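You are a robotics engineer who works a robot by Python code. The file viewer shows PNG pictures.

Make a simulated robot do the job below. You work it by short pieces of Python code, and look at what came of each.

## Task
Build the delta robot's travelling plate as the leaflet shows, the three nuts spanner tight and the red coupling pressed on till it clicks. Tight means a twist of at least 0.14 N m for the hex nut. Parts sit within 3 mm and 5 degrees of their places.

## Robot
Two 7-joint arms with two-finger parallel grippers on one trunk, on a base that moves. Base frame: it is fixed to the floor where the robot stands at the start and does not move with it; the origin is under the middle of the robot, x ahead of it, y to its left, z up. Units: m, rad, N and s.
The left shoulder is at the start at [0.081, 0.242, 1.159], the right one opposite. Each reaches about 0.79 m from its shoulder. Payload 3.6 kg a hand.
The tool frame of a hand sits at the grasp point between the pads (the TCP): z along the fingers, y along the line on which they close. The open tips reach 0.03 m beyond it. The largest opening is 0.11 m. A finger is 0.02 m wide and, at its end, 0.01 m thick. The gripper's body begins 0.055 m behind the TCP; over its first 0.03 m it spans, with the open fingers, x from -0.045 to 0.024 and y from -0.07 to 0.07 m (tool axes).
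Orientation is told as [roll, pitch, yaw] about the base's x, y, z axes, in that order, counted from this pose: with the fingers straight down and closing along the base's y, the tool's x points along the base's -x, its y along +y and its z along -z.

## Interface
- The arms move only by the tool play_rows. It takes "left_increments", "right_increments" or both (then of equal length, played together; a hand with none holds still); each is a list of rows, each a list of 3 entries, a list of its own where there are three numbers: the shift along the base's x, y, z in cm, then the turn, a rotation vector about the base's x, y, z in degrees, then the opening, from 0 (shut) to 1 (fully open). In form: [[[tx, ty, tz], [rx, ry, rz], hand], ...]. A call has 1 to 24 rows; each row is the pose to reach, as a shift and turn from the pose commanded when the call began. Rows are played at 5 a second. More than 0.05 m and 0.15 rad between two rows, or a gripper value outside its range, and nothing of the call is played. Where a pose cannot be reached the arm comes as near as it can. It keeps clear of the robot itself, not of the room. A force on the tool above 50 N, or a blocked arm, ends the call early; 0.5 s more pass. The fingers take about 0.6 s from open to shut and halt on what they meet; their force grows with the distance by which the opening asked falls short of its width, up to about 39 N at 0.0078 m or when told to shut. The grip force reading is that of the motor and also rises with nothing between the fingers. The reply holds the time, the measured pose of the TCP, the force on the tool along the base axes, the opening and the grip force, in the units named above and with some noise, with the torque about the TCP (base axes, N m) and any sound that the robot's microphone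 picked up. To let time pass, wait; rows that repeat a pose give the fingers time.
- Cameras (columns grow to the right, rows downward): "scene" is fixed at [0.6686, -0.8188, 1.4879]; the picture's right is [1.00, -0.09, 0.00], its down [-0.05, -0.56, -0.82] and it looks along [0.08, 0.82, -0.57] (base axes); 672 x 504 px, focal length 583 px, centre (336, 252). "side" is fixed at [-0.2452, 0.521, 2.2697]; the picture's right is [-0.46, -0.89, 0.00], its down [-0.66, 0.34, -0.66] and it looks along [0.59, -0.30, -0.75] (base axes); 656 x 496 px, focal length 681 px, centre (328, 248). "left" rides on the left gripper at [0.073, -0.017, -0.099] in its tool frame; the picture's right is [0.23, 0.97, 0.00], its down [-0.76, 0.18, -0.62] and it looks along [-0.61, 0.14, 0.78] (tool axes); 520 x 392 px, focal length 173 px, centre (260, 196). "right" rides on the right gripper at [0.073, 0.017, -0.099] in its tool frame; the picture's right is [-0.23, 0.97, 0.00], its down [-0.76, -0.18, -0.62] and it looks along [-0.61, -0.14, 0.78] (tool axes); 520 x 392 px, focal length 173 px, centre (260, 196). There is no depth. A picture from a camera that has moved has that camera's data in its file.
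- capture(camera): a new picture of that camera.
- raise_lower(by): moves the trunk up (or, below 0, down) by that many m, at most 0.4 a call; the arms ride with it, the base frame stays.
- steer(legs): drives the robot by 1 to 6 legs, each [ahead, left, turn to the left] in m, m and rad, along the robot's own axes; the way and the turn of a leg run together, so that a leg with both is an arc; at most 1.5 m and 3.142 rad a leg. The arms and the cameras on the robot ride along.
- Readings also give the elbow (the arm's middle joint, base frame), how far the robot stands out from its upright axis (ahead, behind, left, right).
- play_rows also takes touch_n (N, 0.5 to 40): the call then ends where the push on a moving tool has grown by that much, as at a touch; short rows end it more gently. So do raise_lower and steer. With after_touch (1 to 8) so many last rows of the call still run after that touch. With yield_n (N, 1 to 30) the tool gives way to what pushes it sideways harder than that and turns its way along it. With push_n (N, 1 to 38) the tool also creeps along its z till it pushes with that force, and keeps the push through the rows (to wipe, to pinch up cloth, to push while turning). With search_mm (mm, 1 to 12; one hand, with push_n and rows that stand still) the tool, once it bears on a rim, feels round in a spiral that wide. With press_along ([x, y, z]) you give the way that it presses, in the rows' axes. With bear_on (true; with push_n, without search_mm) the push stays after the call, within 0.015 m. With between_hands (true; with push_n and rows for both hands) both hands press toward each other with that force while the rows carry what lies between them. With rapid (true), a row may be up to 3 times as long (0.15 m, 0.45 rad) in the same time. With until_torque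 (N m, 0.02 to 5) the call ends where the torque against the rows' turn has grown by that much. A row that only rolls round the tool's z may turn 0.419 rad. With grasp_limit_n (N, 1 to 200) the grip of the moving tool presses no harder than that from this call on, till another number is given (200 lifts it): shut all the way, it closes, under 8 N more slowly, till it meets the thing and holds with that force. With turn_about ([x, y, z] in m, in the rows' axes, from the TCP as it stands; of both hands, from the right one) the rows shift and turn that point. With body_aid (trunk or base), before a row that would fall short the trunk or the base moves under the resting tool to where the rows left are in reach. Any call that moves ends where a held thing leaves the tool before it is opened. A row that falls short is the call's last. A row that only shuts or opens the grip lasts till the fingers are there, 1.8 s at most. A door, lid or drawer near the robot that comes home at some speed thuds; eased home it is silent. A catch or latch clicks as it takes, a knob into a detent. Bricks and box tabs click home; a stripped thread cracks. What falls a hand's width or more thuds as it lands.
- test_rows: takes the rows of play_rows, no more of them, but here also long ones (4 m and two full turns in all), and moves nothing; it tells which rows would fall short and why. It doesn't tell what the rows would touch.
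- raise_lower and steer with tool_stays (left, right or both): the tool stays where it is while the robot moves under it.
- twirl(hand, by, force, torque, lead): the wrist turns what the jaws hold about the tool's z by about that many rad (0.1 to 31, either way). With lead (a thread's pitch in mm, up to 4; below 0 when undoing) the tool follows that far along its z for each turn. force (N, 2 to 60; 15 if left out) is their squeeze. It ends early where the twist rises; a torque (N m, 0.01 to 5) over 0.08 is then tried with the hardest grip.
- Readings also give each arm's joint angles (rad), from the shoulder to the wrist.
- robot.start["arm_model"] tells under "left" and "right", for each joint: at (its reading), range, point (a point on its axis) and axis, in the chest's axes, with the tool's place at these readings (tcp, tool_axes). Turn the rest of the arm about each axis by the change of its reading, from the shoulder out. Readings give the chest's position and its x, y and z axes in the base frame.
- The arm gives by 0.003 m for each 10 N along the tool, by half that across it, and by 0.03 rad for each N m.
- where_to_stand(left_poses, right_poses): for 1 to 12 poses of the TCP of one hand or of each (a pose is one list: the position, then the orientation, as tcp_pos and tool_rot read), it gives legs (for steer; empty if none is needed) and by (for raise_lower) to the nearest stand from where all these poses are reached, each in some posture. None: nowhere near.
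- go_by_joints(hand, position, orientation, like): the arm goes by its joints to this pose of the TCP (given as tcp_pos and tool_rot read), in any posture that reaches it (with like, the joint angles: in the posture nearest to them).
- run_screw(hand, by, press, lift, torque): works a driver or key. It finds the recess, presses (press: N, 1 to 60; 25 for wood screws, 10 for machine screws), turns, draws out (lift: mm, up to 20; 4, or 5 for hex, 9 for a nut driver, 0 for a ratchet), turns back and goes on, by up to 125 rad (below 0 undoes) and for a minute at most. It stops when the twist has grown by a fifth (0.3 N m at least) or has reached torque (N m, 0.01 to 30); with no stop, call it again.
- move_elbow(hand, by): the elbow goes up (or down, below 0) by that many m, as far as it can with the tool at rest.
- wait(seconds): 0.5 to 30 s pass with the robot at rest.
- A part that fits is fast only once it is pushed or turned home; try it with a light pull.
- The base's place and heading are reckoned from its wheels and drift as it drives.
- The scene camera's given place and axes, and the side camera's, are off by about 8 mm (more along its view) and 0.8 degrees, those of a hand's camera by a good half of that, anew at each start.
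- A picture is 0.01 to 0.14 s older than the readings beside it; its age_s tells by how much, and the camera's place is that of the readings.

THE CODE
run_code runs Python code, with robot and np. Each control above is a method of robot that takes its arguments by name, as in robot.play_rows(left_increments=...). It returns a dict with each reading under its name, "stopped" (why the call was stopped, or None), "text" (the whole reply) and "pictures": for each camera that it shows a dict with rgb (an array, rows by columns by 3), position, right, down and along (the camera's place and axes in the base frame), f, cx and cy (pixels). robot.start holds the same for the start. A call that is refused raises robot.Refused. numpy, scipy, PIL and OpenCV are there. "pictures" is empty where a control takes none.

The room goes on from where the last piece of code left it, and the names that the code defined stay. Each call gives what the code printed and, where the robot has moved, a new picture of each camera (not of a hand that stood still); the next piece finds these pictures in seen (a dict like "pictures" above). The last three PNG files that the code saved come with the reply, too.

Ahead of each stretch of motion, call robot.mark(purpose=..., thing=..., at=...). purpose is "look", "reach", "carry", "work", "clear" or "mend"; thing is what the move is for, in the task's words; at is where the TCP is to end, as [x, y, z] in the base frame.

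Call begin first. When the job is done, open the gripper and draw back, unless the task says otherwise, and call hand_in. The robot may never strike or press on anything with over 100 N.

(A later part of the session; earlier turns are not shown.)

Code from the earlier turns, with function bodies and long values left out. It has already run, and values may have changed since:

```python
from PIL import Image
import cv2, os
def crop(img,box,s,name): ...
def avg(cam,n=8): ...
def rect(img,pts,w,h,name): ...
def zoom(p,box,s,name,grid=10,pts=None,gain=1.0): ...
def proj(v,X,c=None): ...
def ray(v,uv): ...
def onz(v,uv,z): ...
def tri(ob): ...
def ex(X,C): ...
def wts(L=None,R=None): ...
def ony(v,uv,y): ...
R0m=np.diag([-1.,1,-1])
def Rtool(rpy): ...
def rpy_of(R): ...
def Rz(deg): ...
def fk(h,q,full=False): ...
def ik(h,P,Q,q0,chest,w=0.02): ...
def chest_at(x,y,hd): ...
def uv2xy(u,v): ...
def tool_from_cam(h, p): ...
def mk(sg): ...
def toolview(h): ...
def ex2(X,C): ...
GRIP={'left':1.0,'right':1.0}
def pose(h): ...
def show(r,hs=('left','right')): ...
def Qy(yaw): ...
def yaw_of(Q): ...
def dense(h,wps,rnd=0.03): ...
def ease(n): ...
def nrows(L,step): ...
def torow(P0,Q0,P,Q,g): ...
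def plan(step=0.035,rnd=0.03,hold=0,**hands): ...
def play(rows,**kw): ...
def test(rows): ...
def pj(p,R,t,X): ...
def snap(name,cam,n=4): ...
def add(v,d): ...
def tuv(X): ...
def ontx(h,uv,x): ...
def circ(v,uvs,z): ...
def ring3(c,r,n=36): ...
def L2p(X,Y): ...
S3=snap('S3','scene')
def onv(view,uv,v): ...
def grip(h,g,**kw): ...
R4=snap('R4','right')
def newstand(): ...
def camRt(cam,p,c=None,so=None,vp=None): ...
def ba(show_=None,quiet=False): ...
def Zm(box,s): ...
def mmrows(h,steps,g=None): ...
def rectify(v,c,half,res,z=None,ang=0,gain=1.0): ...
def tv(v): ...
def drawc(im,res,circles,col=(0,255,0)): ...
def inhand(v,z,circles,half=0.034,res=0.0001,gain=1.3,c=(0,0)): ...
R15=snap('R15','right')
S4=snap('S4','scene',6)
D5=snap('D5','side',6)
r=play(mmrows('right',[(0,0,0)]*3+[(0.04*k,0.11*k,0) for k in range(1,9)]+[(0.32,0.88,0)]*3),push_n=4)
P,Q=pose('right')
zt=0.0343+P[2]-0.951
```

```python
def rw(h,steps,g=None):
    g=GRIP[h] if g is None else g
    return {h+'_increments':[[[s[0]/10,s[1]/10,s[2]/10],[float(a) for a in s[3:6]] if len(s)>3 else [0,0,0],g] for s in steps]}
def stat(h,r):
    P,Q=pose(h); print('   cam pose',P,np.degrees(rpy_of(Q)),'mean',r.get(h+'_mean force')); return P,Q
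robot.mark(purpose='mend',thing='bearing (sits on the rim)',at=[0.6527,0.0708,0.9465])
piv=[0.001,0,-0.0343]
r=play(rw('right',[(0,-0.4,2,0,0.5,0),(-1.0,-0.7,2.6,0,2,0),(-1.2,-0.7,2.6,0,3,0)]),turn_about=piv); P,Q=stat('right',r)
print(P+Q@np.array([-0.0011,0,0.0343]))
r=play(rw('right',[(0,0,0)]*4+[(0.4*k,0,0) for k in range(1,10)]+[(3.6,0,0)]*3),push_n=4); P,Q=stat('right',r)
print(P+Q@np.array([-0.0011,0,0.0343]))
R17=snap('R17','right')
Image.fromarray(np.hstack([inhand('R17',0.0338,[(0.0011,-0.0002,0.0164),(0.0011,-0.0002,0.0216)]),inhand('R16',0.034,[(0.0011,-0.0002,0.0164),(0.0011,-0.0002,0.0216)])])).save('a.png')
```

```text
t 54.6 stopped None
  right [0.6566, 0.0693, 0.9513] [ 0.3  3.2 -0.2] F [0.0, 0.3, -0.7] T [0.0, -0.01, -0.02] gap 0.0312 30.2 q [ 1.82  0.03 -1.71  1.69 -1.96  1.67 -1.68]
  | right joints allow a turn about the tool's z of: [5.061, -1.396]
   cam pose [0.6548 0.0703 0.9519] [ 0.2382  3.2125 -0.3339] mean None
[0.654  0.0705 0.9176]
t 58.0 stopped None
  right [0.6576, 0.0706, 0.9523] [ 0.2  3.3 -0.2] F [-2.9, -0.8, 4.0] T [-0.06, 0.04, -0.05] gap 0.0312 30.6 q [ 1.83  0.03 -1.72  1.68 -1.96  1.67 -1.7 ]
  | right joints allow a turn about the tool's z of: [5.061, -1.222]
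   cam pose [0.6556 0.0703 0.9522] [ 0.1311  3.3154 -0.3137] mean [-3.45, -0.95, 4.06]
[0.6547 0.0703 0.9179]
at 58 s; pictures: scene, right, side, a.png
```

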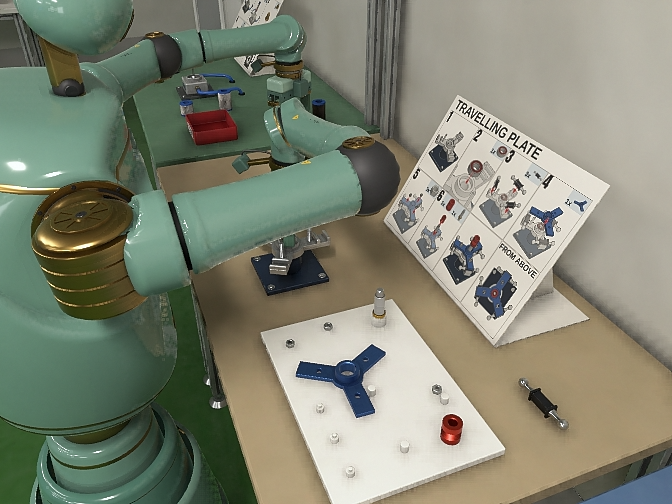

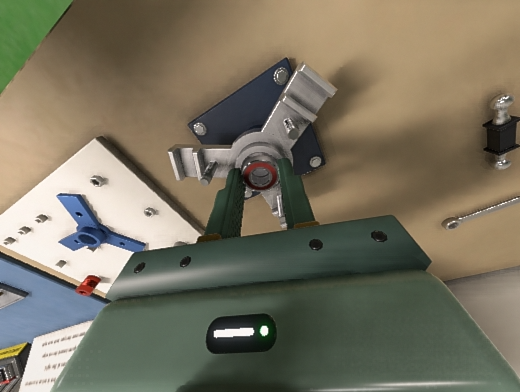

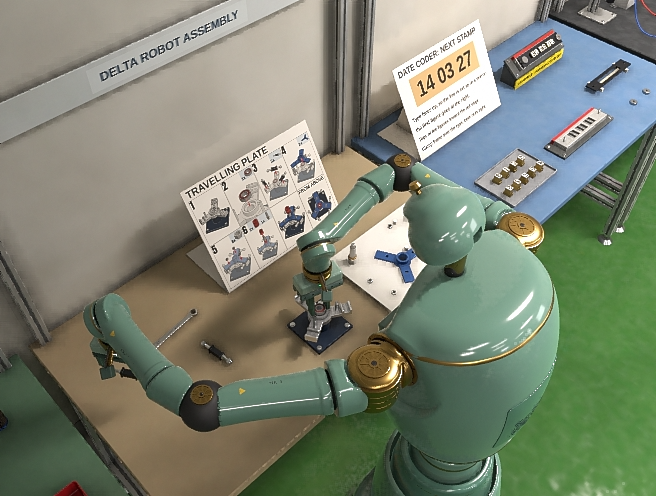

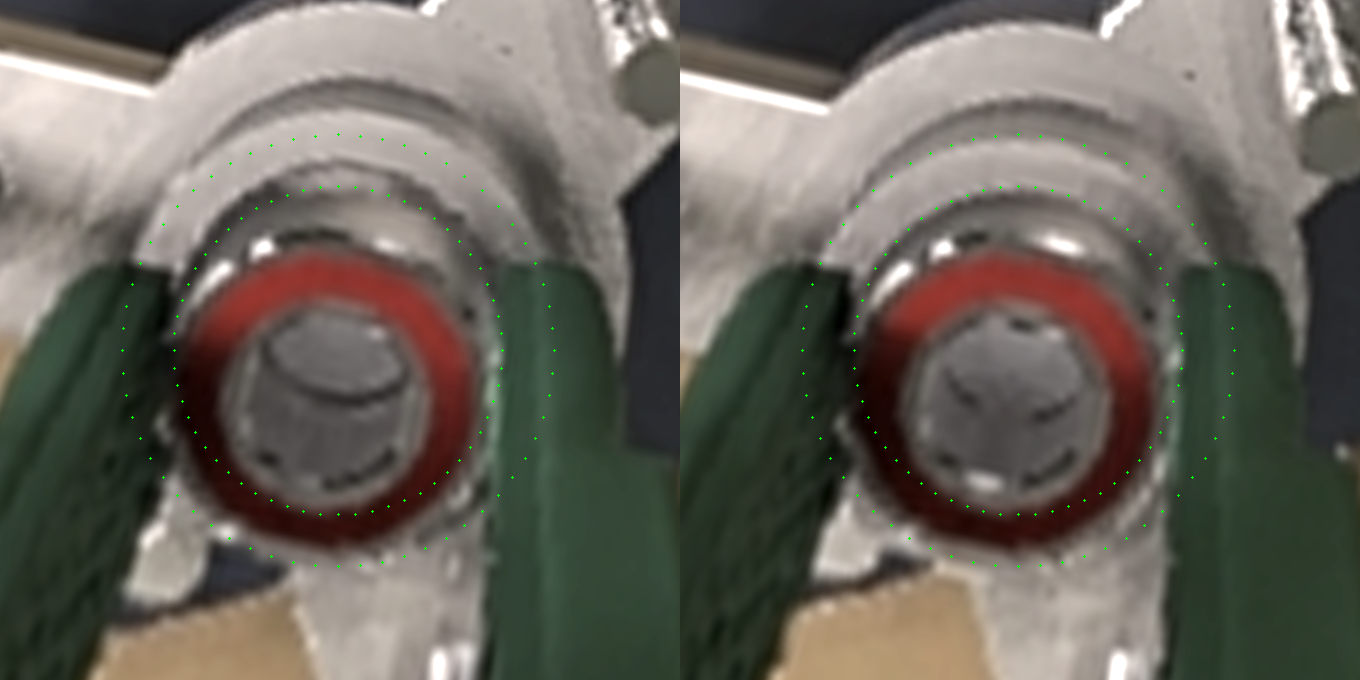

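```python
r=play(rw('right',[(-0.7*k,0,0) for k in range(1,12)]+[(-7.7,0,0)]*3),push_n=2.5); P,Q=stat('right',r)
print(P+Q@np.array([-0.0011,0,0.0343]))
R18=snap('R18','right')
Image.fromarray(np.hstack([inhand('R18',0.0338,[(0.0011,-0.0002,0.0164),(0.0011,-0.0002,0.0216)]),inhand('R16',0.034,[(0.0011,-0.0002,0.0164),(0.0011,-0.0002,0.0216)])])).save('a.png')
```

```text
t 61.0 stopped None
  right [0.6524, 0.0692, 0.9518] [ 0.3  3.2 -0.2] F [0.6, 0.7, 2.0] T [-0.05, -0.05, 0.01] gap 0.0312 30.5 q [ 1.83  0.02 -1.71  1.7  -1.96  1.67 -1.67]
  | right joints allow a turn about the tool's z of: [5.061, -1.396]
   cam pose [0.6501 0.0685 0.952 ] [ 0.1454  3.1824 -0.2992] mean [0.63, 0.63, 2.0]
[0.6493 0.0686 0.9176]
at 61 s; pictures: scene, right, side, a.png
```

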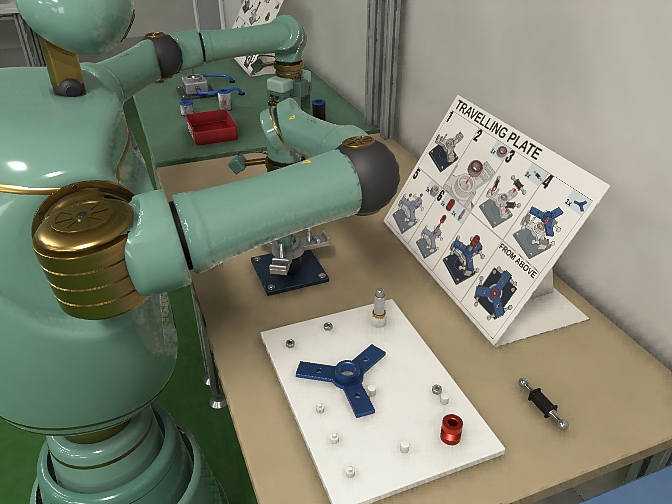

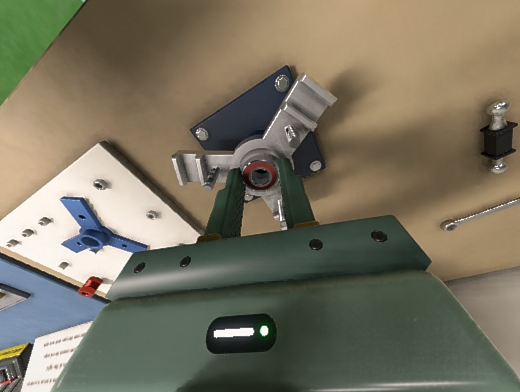

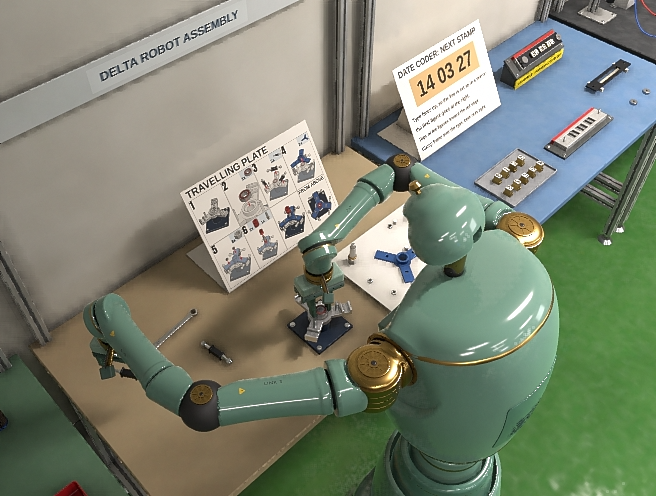

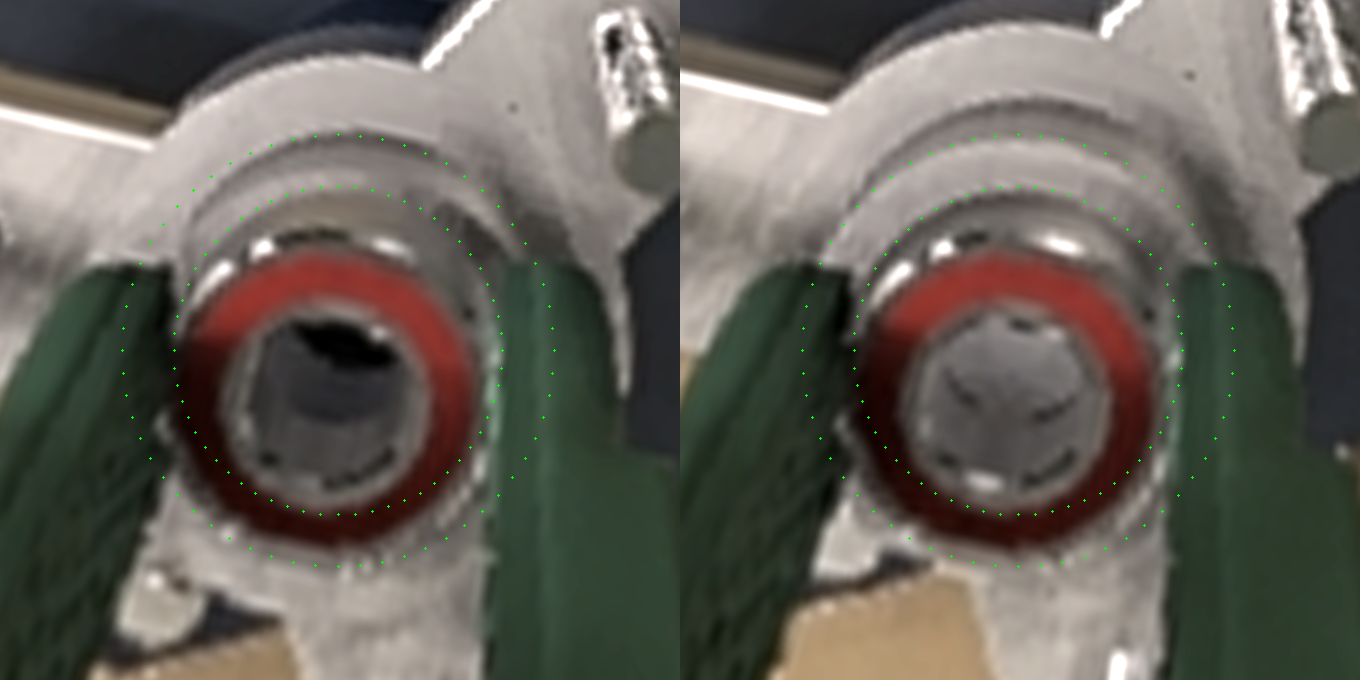

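```python
robot.mark(purpose='work',thing='bearing',at=[0.6535,0.0703,0.9505])
r=play(rw('right',[(0.65*k,min(0.25*k,1.3),0) for k in range(1,13)]+[(7.8,1.3,0)]*4),push_n=3); P,Q=stat('right',r)
print(P+Q@np.array([-0.0011,0,0.0343]))
R19=snap('R19','right')
Image.fromarray(np.hstack([inhand('R19',0.0338,[(0.0011,-0.0002,0.0164),(0.0011,-0.0002,0.0216)]),inhand('R16',0.034,[(0.0011,-0.0002,0.0164),(0.0011,-0.0002,0.0216)])])).save('a.png')
```

```text
t 64.4 stopped None
  right [0.6572, 0.0719, 0.9519] [ 0.3  3.3 -0.1] F [-3.9, -1.1, 2.4] T [-0.03, 0.05, 0.02] gap 0.0312 30.3 q [ 1.83  0.03 -1.72  1.68 -1.95  1.67 -1.7 ]
  | right joints allow a turn about the tool's z of: [5.061, -1.222]
   cam pose [0.6564 0.0701 0.951 ] [ 0.2065  3.313  -0.1623] mean [-3.48, -1.38, 3.25]
[0.6555 0.0702 0.9167]
at 64 s; pictures: scene, right, side, a.png
```

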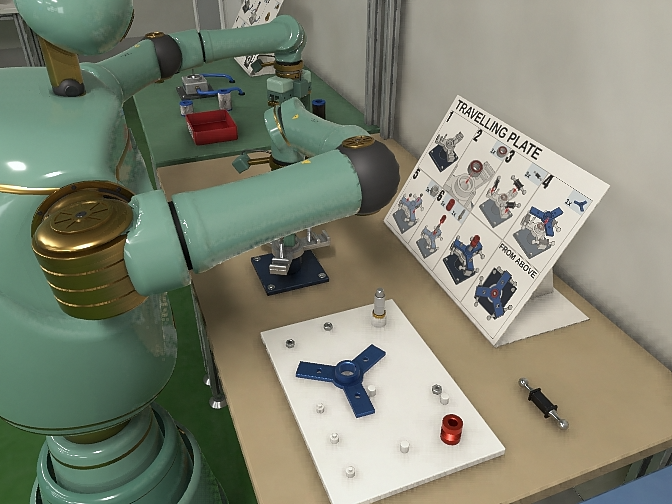

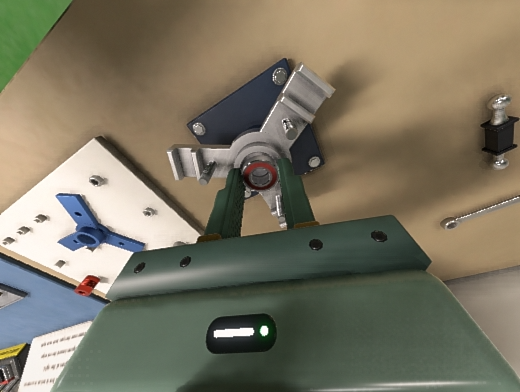

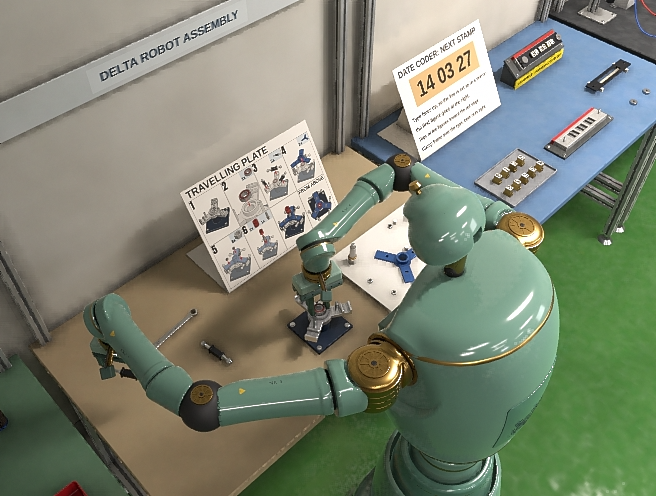

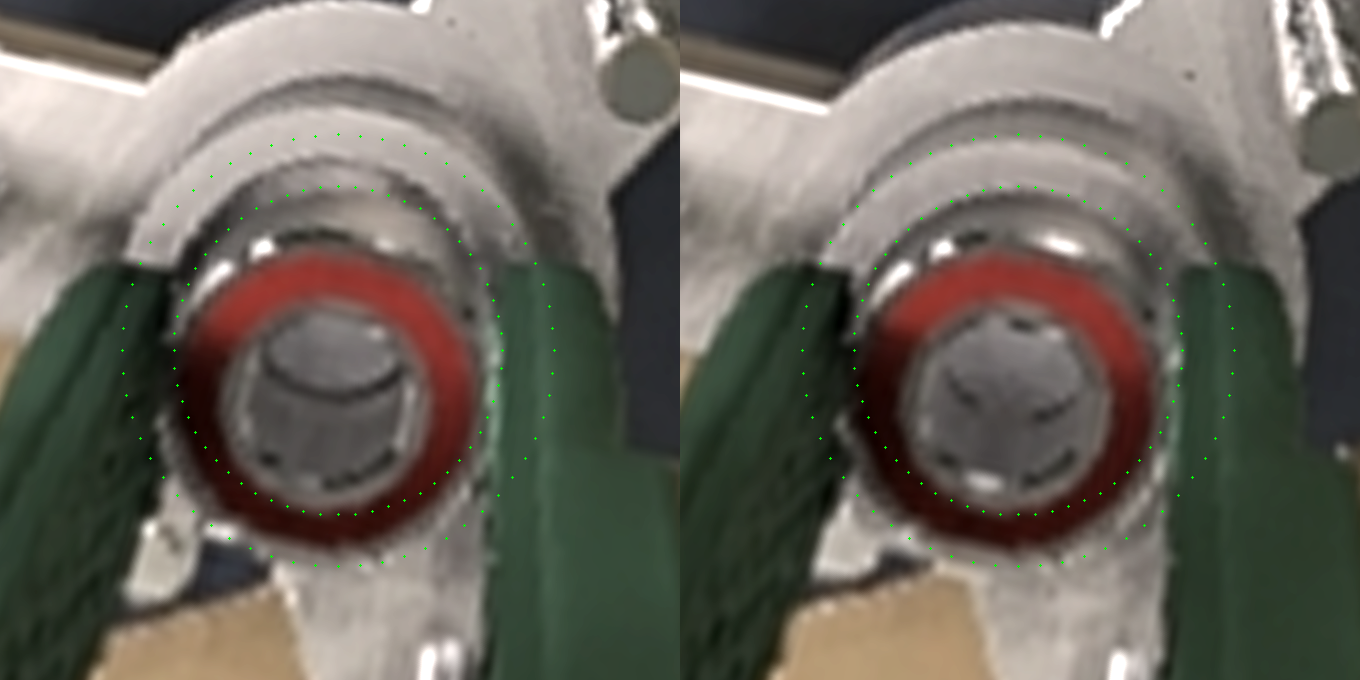

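```python
r=play(rw('right',[(-1.2*min(k/4,1),-0.9*min(k/4,1),0,-0.15*k/7,-3.2*k/7,0) for k in range(1,8)]+[(-1.2,-0.9,0,-0.15,-3.2,0)]*6),push_n=6,turn_about=[0.015,0,-0.035]); P,Q=stat('right',r)
print(P+Q@np.array([-0.0011,0,0.0343]))
R20=snap('R20','right')
Image.fromarray(np.hstack([inhand('R20',0.0343+P[2]-0.951,[(0.0011,-0.0002,0.0164),(0.0011,-0.0002,0.0216)]),inhand('R16',0.034,[(0.0011,-0.0002,0.0164),(0.0011,-0.0002,0.0216)])])).save('a.png')
```

```text
t 67.2 stopped None
  right [0.6556, 0.0701, 0.9504] [0.1 0.1 0. ] F [-1.2, 0.2, 6.8] T [-0.02, -0.04, -0.01] gap 0.0312 30.3 q [ 1.85  0.01 -1.74  1.71 -1.99  1.67 -1.65]
  | right joints allow a turn about the tool's z of: [5.061, -1.396]
   cam pose [0.6542 0.0709 0.9516] [-0.0202 -0.0128 -0.1846] mean [-0.81, 0.61, 5.56]
[0.6553 0.0709 0.9173]
at 67 s; pictures: scene, right, side, a.png
```

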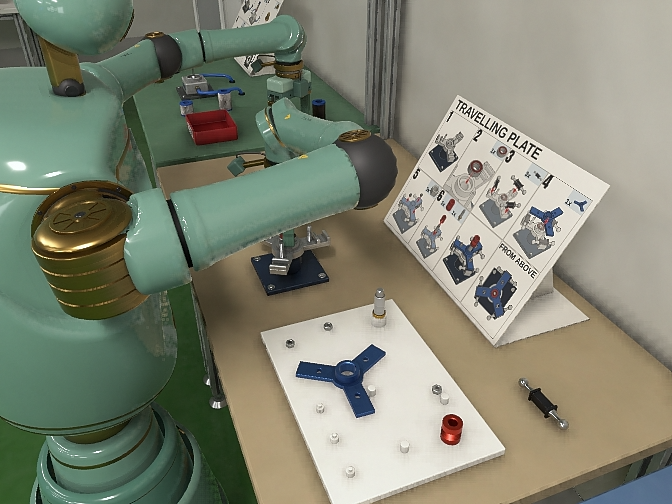

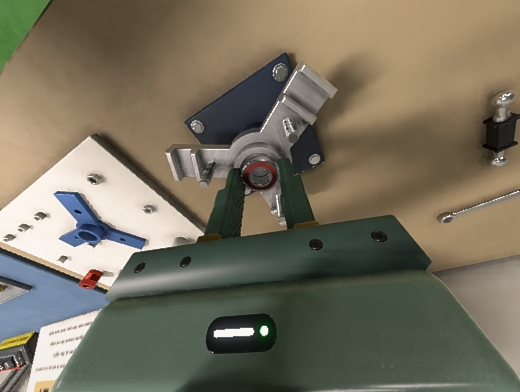

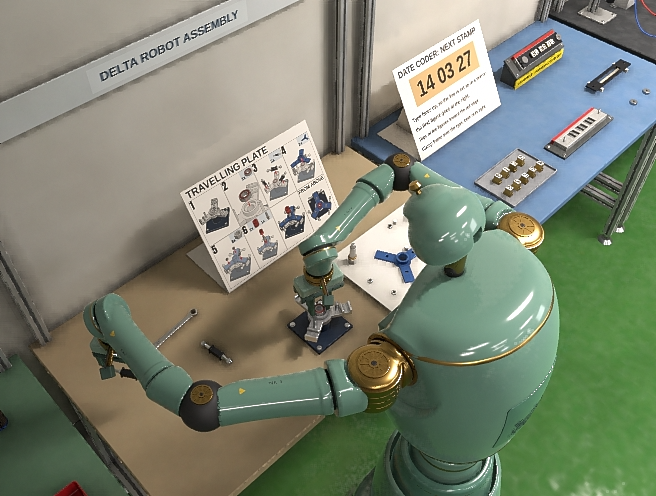

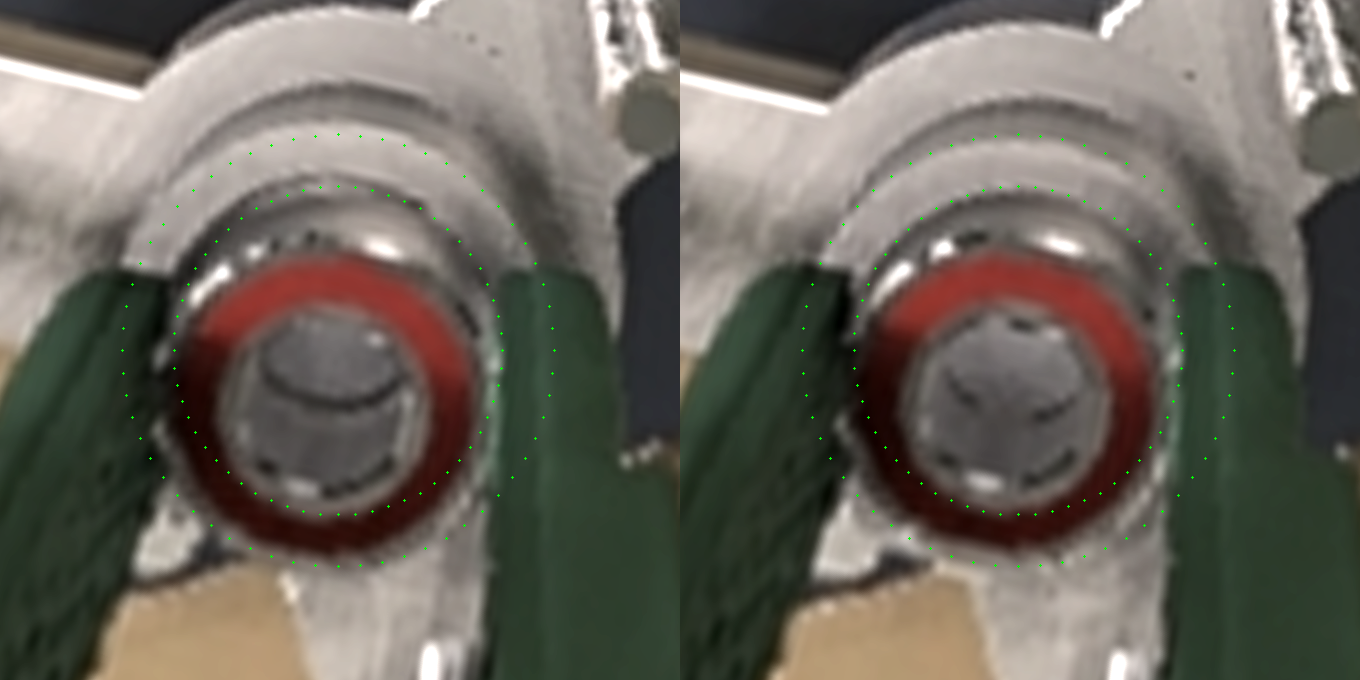

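```python
r=play(rw('right',[(-1.5*k/14,-2.4*k/14,0) for k in range(1,15)]+[(-1.5,-2.4,0)]*4),push_n=3.5); P,Q=stat('right',r)
print(P+Q@np.array([-0.0011,0,0.0343]))
R21=snap('R21','right')
Image.fromarray(np.hstack([inhand('R21',0.0343+P[2]-0.951,[(0.0011,-0.0002,0.0164),(0.0011,-0.0002,0.0216)]),inhand('R20',0.0343,[(0.0011,-0.0002,0.0164),(0.0011,-0.0002,0.0216)])])).save('a.png')
```

```text
t 71.0 stopped None
  right [0.6547, 0.0677, 0.9511] [ 0.1 -0.1  0. ] F [1.9, 1.8, 2.0] T [0.01, -0.03, -0.02] gap 0.0312 30.0 q [ 1.85  0.02 -1.74  1.72 -1.99  1.67 -1.64]
  | right joints allow a turn about the tool's z of: [5.061, -1.396]
   cam pose [0.6541 0.0678 0.9513] [-0.0343 -0.117  -0.3392] mean [-0.2, 1.1, 3.19]
[0.6553 0.0678 0.917 ]
at 71 s; pictures: scene, side, a.png
```

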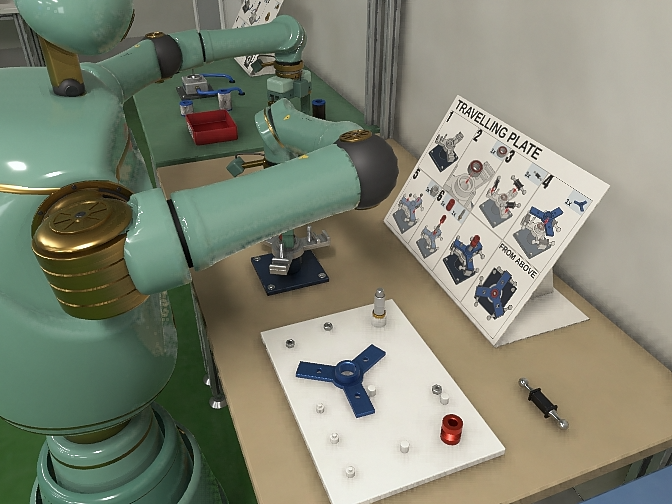

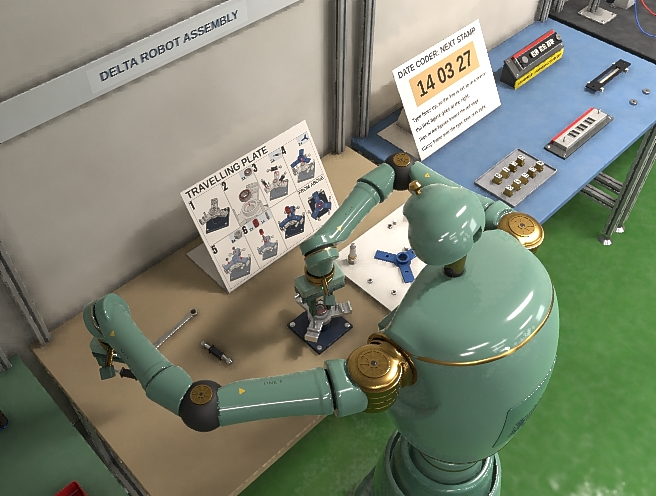

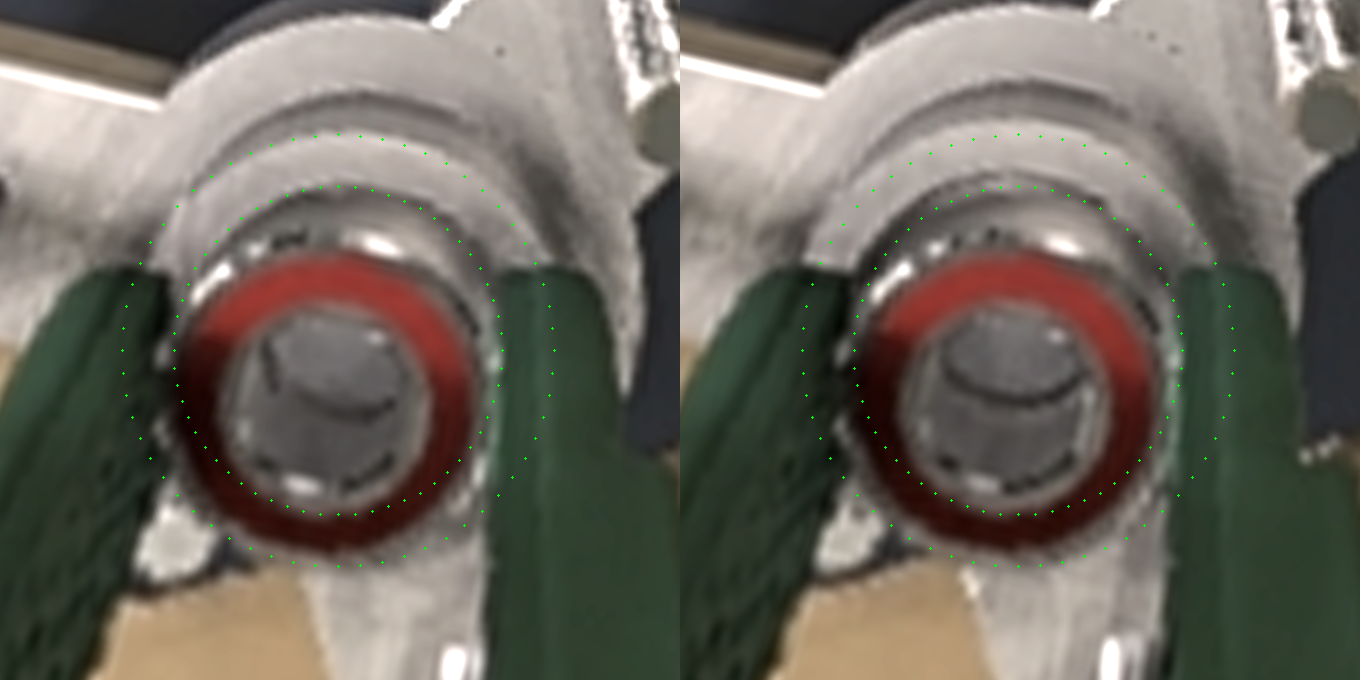

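```python
print(sorted(os.listdir('pics'))[:60], len(os.listdir('pics')))
P=np.array([0.6525,0.0703,0.9508])
def fingers(P,Q,gap,zt=0.03):
    pts=[]
    for s in(-1,1):
        for x in(-.01,.01):
            for y in(gap/2,gap/2+.01): pts.append(P+Q@np.array([x,s*y,zt]))
    return np.array(pts)
zoom(S4,(268,222,308,258),28,'a.png',5,pts=list(proj('S4',fingers(P,R0m,0.0312)))+list(proj('S4',ring3([0.6536,0.0703,0.9255],0.014,24))),gain=1.4)
P4,Q4=tool_from_cam('right',R4)
zoom(S3,(370,425,420,490),16,'b.png',5,gain=1.1)
```

```text
['000_left.json', '000_left.png', '000_right.json', '000_right.png', '000_scene.json', '000_scene.png', '000_side.json', '000_side.png', '001_left.json', '001_left.png', '001_right.json', '001_right.png', '001_scene.json', '001_scene.png', '001_side.json', '001_side.png', '002_scene.json', '002_scene.png', '003_scene.json', '003_scene.png', '004_scene.json', '004_scene.png', '005_scene.json', '005_scene.png', '006_scene.json', '006_scene.png', '007_scene.json', '007_scene.png', '008_scene.json', '008_scene.png', '009_scene.json', '009_scene.png', '010_side.json', '010_side.png', '011_side.json', '011_side.png', '012_side.json', '012_side.png', '013_side.json', '013_side.png', '014_side.json', '014_side.png', '015_side.json', '015_side.png', '016_side.json', '016_side.png', '017_side.json', '017_side.png', '018_left.json', '018_left.png', '019_left.json', '019_left.png', '020_left.json', '020_left.png', '021_left.json', '021_left.png', '022_left.json', '022_left.png', '023_left.json', '023_left.png'] 690
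at 71 s; pictures: a.png, b.png
```

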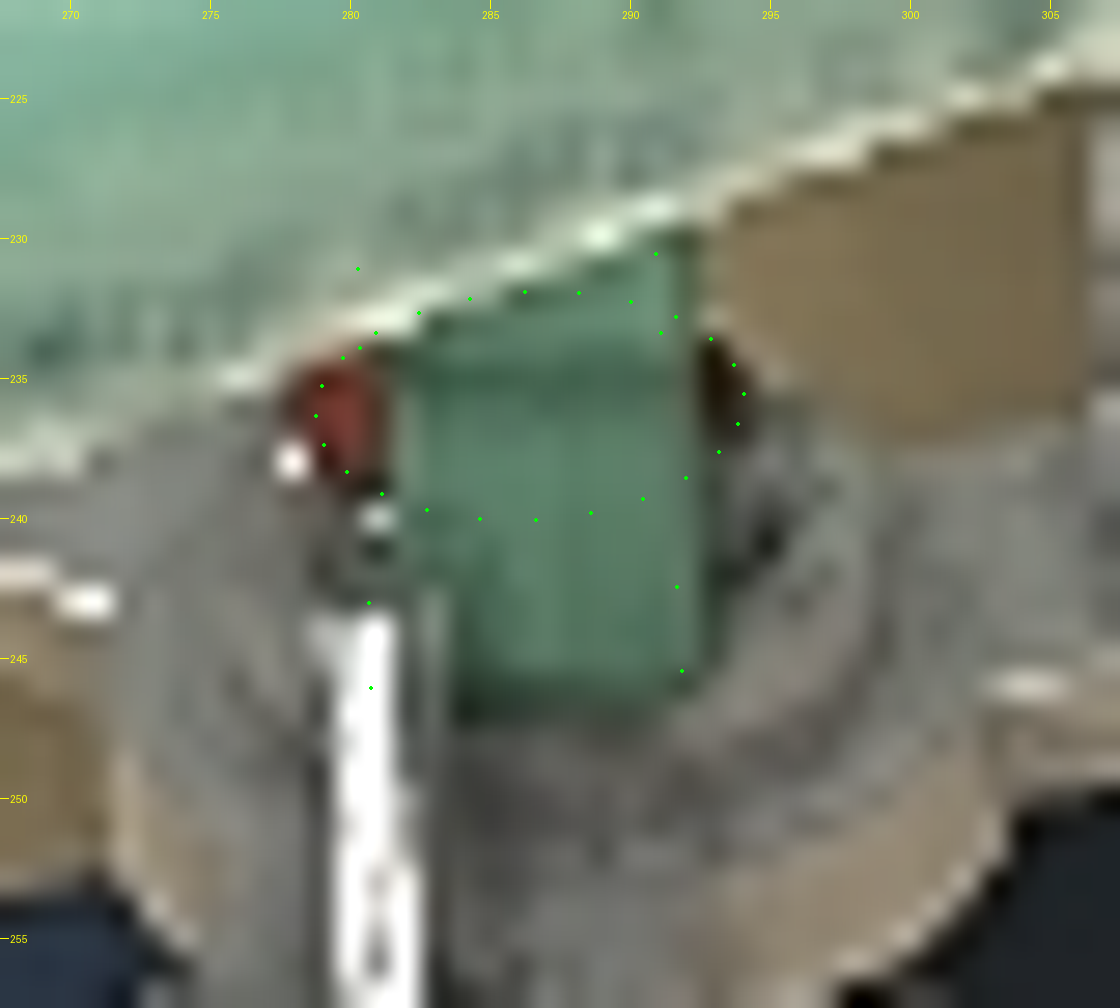

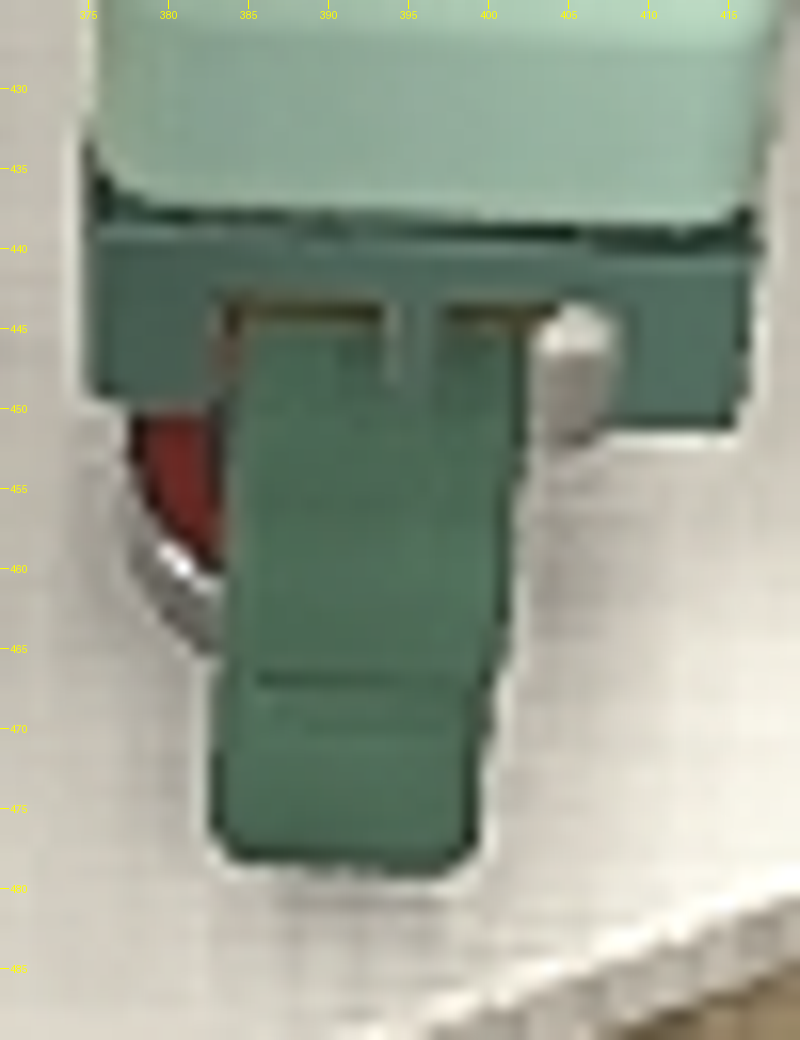

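```python
robot.mark(purpose='carry',thing='bearing',at=[0.6535,0.0698,0.951])
r=play(rw('right',[(0.15*k,0.45*k,0) for k in range(1,5)]+[(0.6,1.8,0)]*2),push_n=2); P,Q=stat('right',r)
R22=snap('R22','right')
Image.fromarray(np.hstack([inhand('R22',0.0343,[(0.0011,-0.0002,0.0164),(0.0011,-0.0002,0.0216)]),inhand('R21',0.0343,[(0.0011,-0.0002,0.0164),(0.0011,-0.0002,0.0216)])])).save('a.png')
```

```text
t 72.4 stopped None
  right [0.6546, 0.0694, 0.9519] [ 0.1 -0.1 -0.1] F [0.4, -0.5, 1.5] T [-0.01, -0.03, -0.04] gap 0.0312 30.3 q [ 1.85  0.01 -1.74  1.71 -1.99  1.67 -1.64]
  | right joints allow a turn about the tool's z of: [5.061, -1.396]
   cam pose [0.6535 0.0706 0.9506] [ 0.0152  0.0075 -0.2942] mean [-0.12, -0.58, 2.11]
at 72 s; pictures: scene, side, a.png
```

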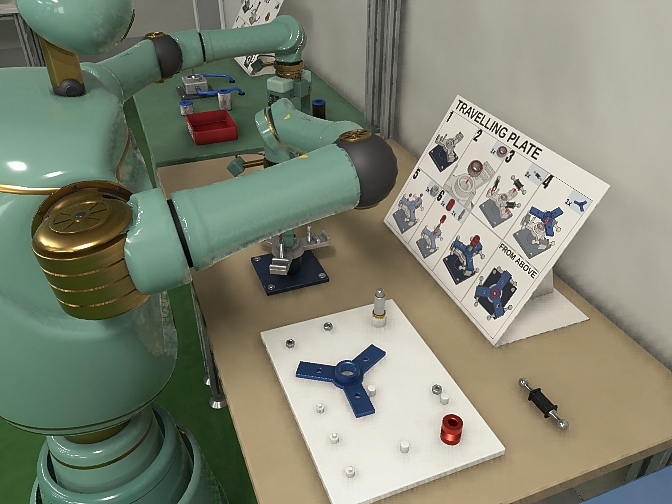

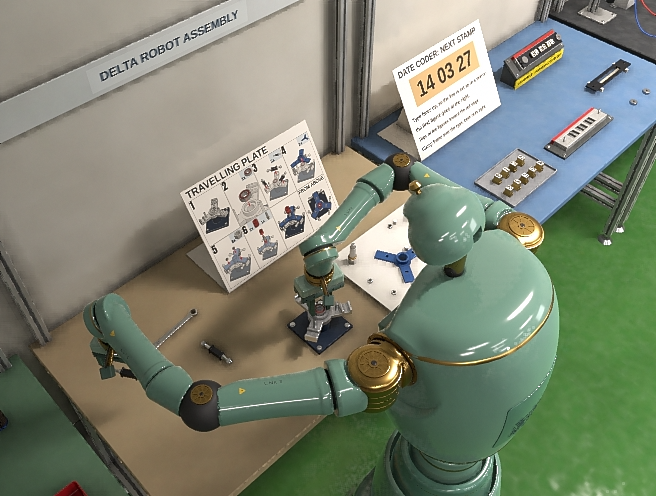

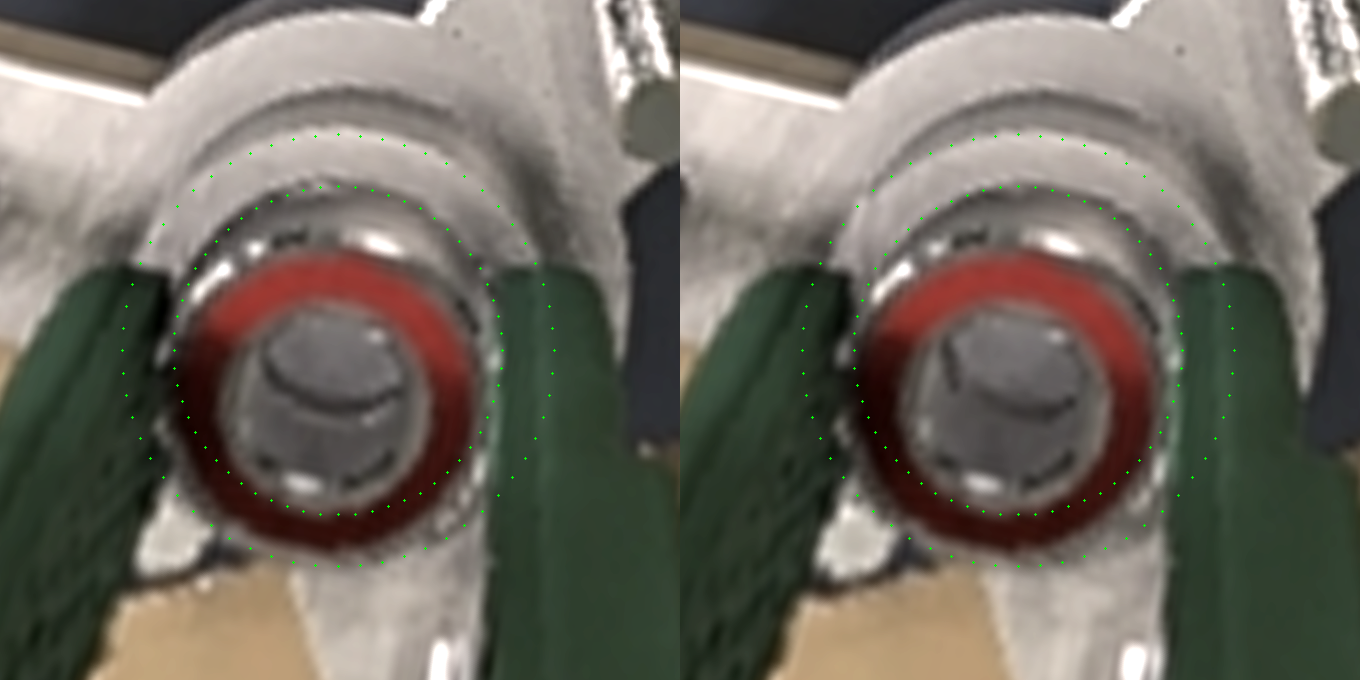

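```python
robot.mark(purpose='clear',thing='bearing',at=[0.6535,0.0700,0.952])
r=play(rw('right',[(0,0,0.4)]*2,g=0.345)); P,Q=stat('right',r)
R23=snap('R23','right');S5=snap('S5','scene')
zoom(R23,(220,125,305,205),13,'a.png',10,gain=1.3)
zoom(S5,(268,222,308,258),22,'b.png',5,gain=1.4)
```

```text
t 73.2 stopped None
  right [0.6544, 0.0691, 0.9519] [0.1 0.1 0. ] F [-0.1, -0.8, 1.8] T [-0.01, 0.0, 0.0] gap 0.0377 0.0 q [ 1.85  0.01 -1.74  1.71 -1.99  1.67 -1.64]
  | right joints allow a turn about the tool's z of: [5.061, -1.396]
   cam pose [0.6532 0.0703 0.9505] [ 0.      0.0498 -0.2536] mean None
at 73 s; pictures: scene, right, side, a.png, b.png
```

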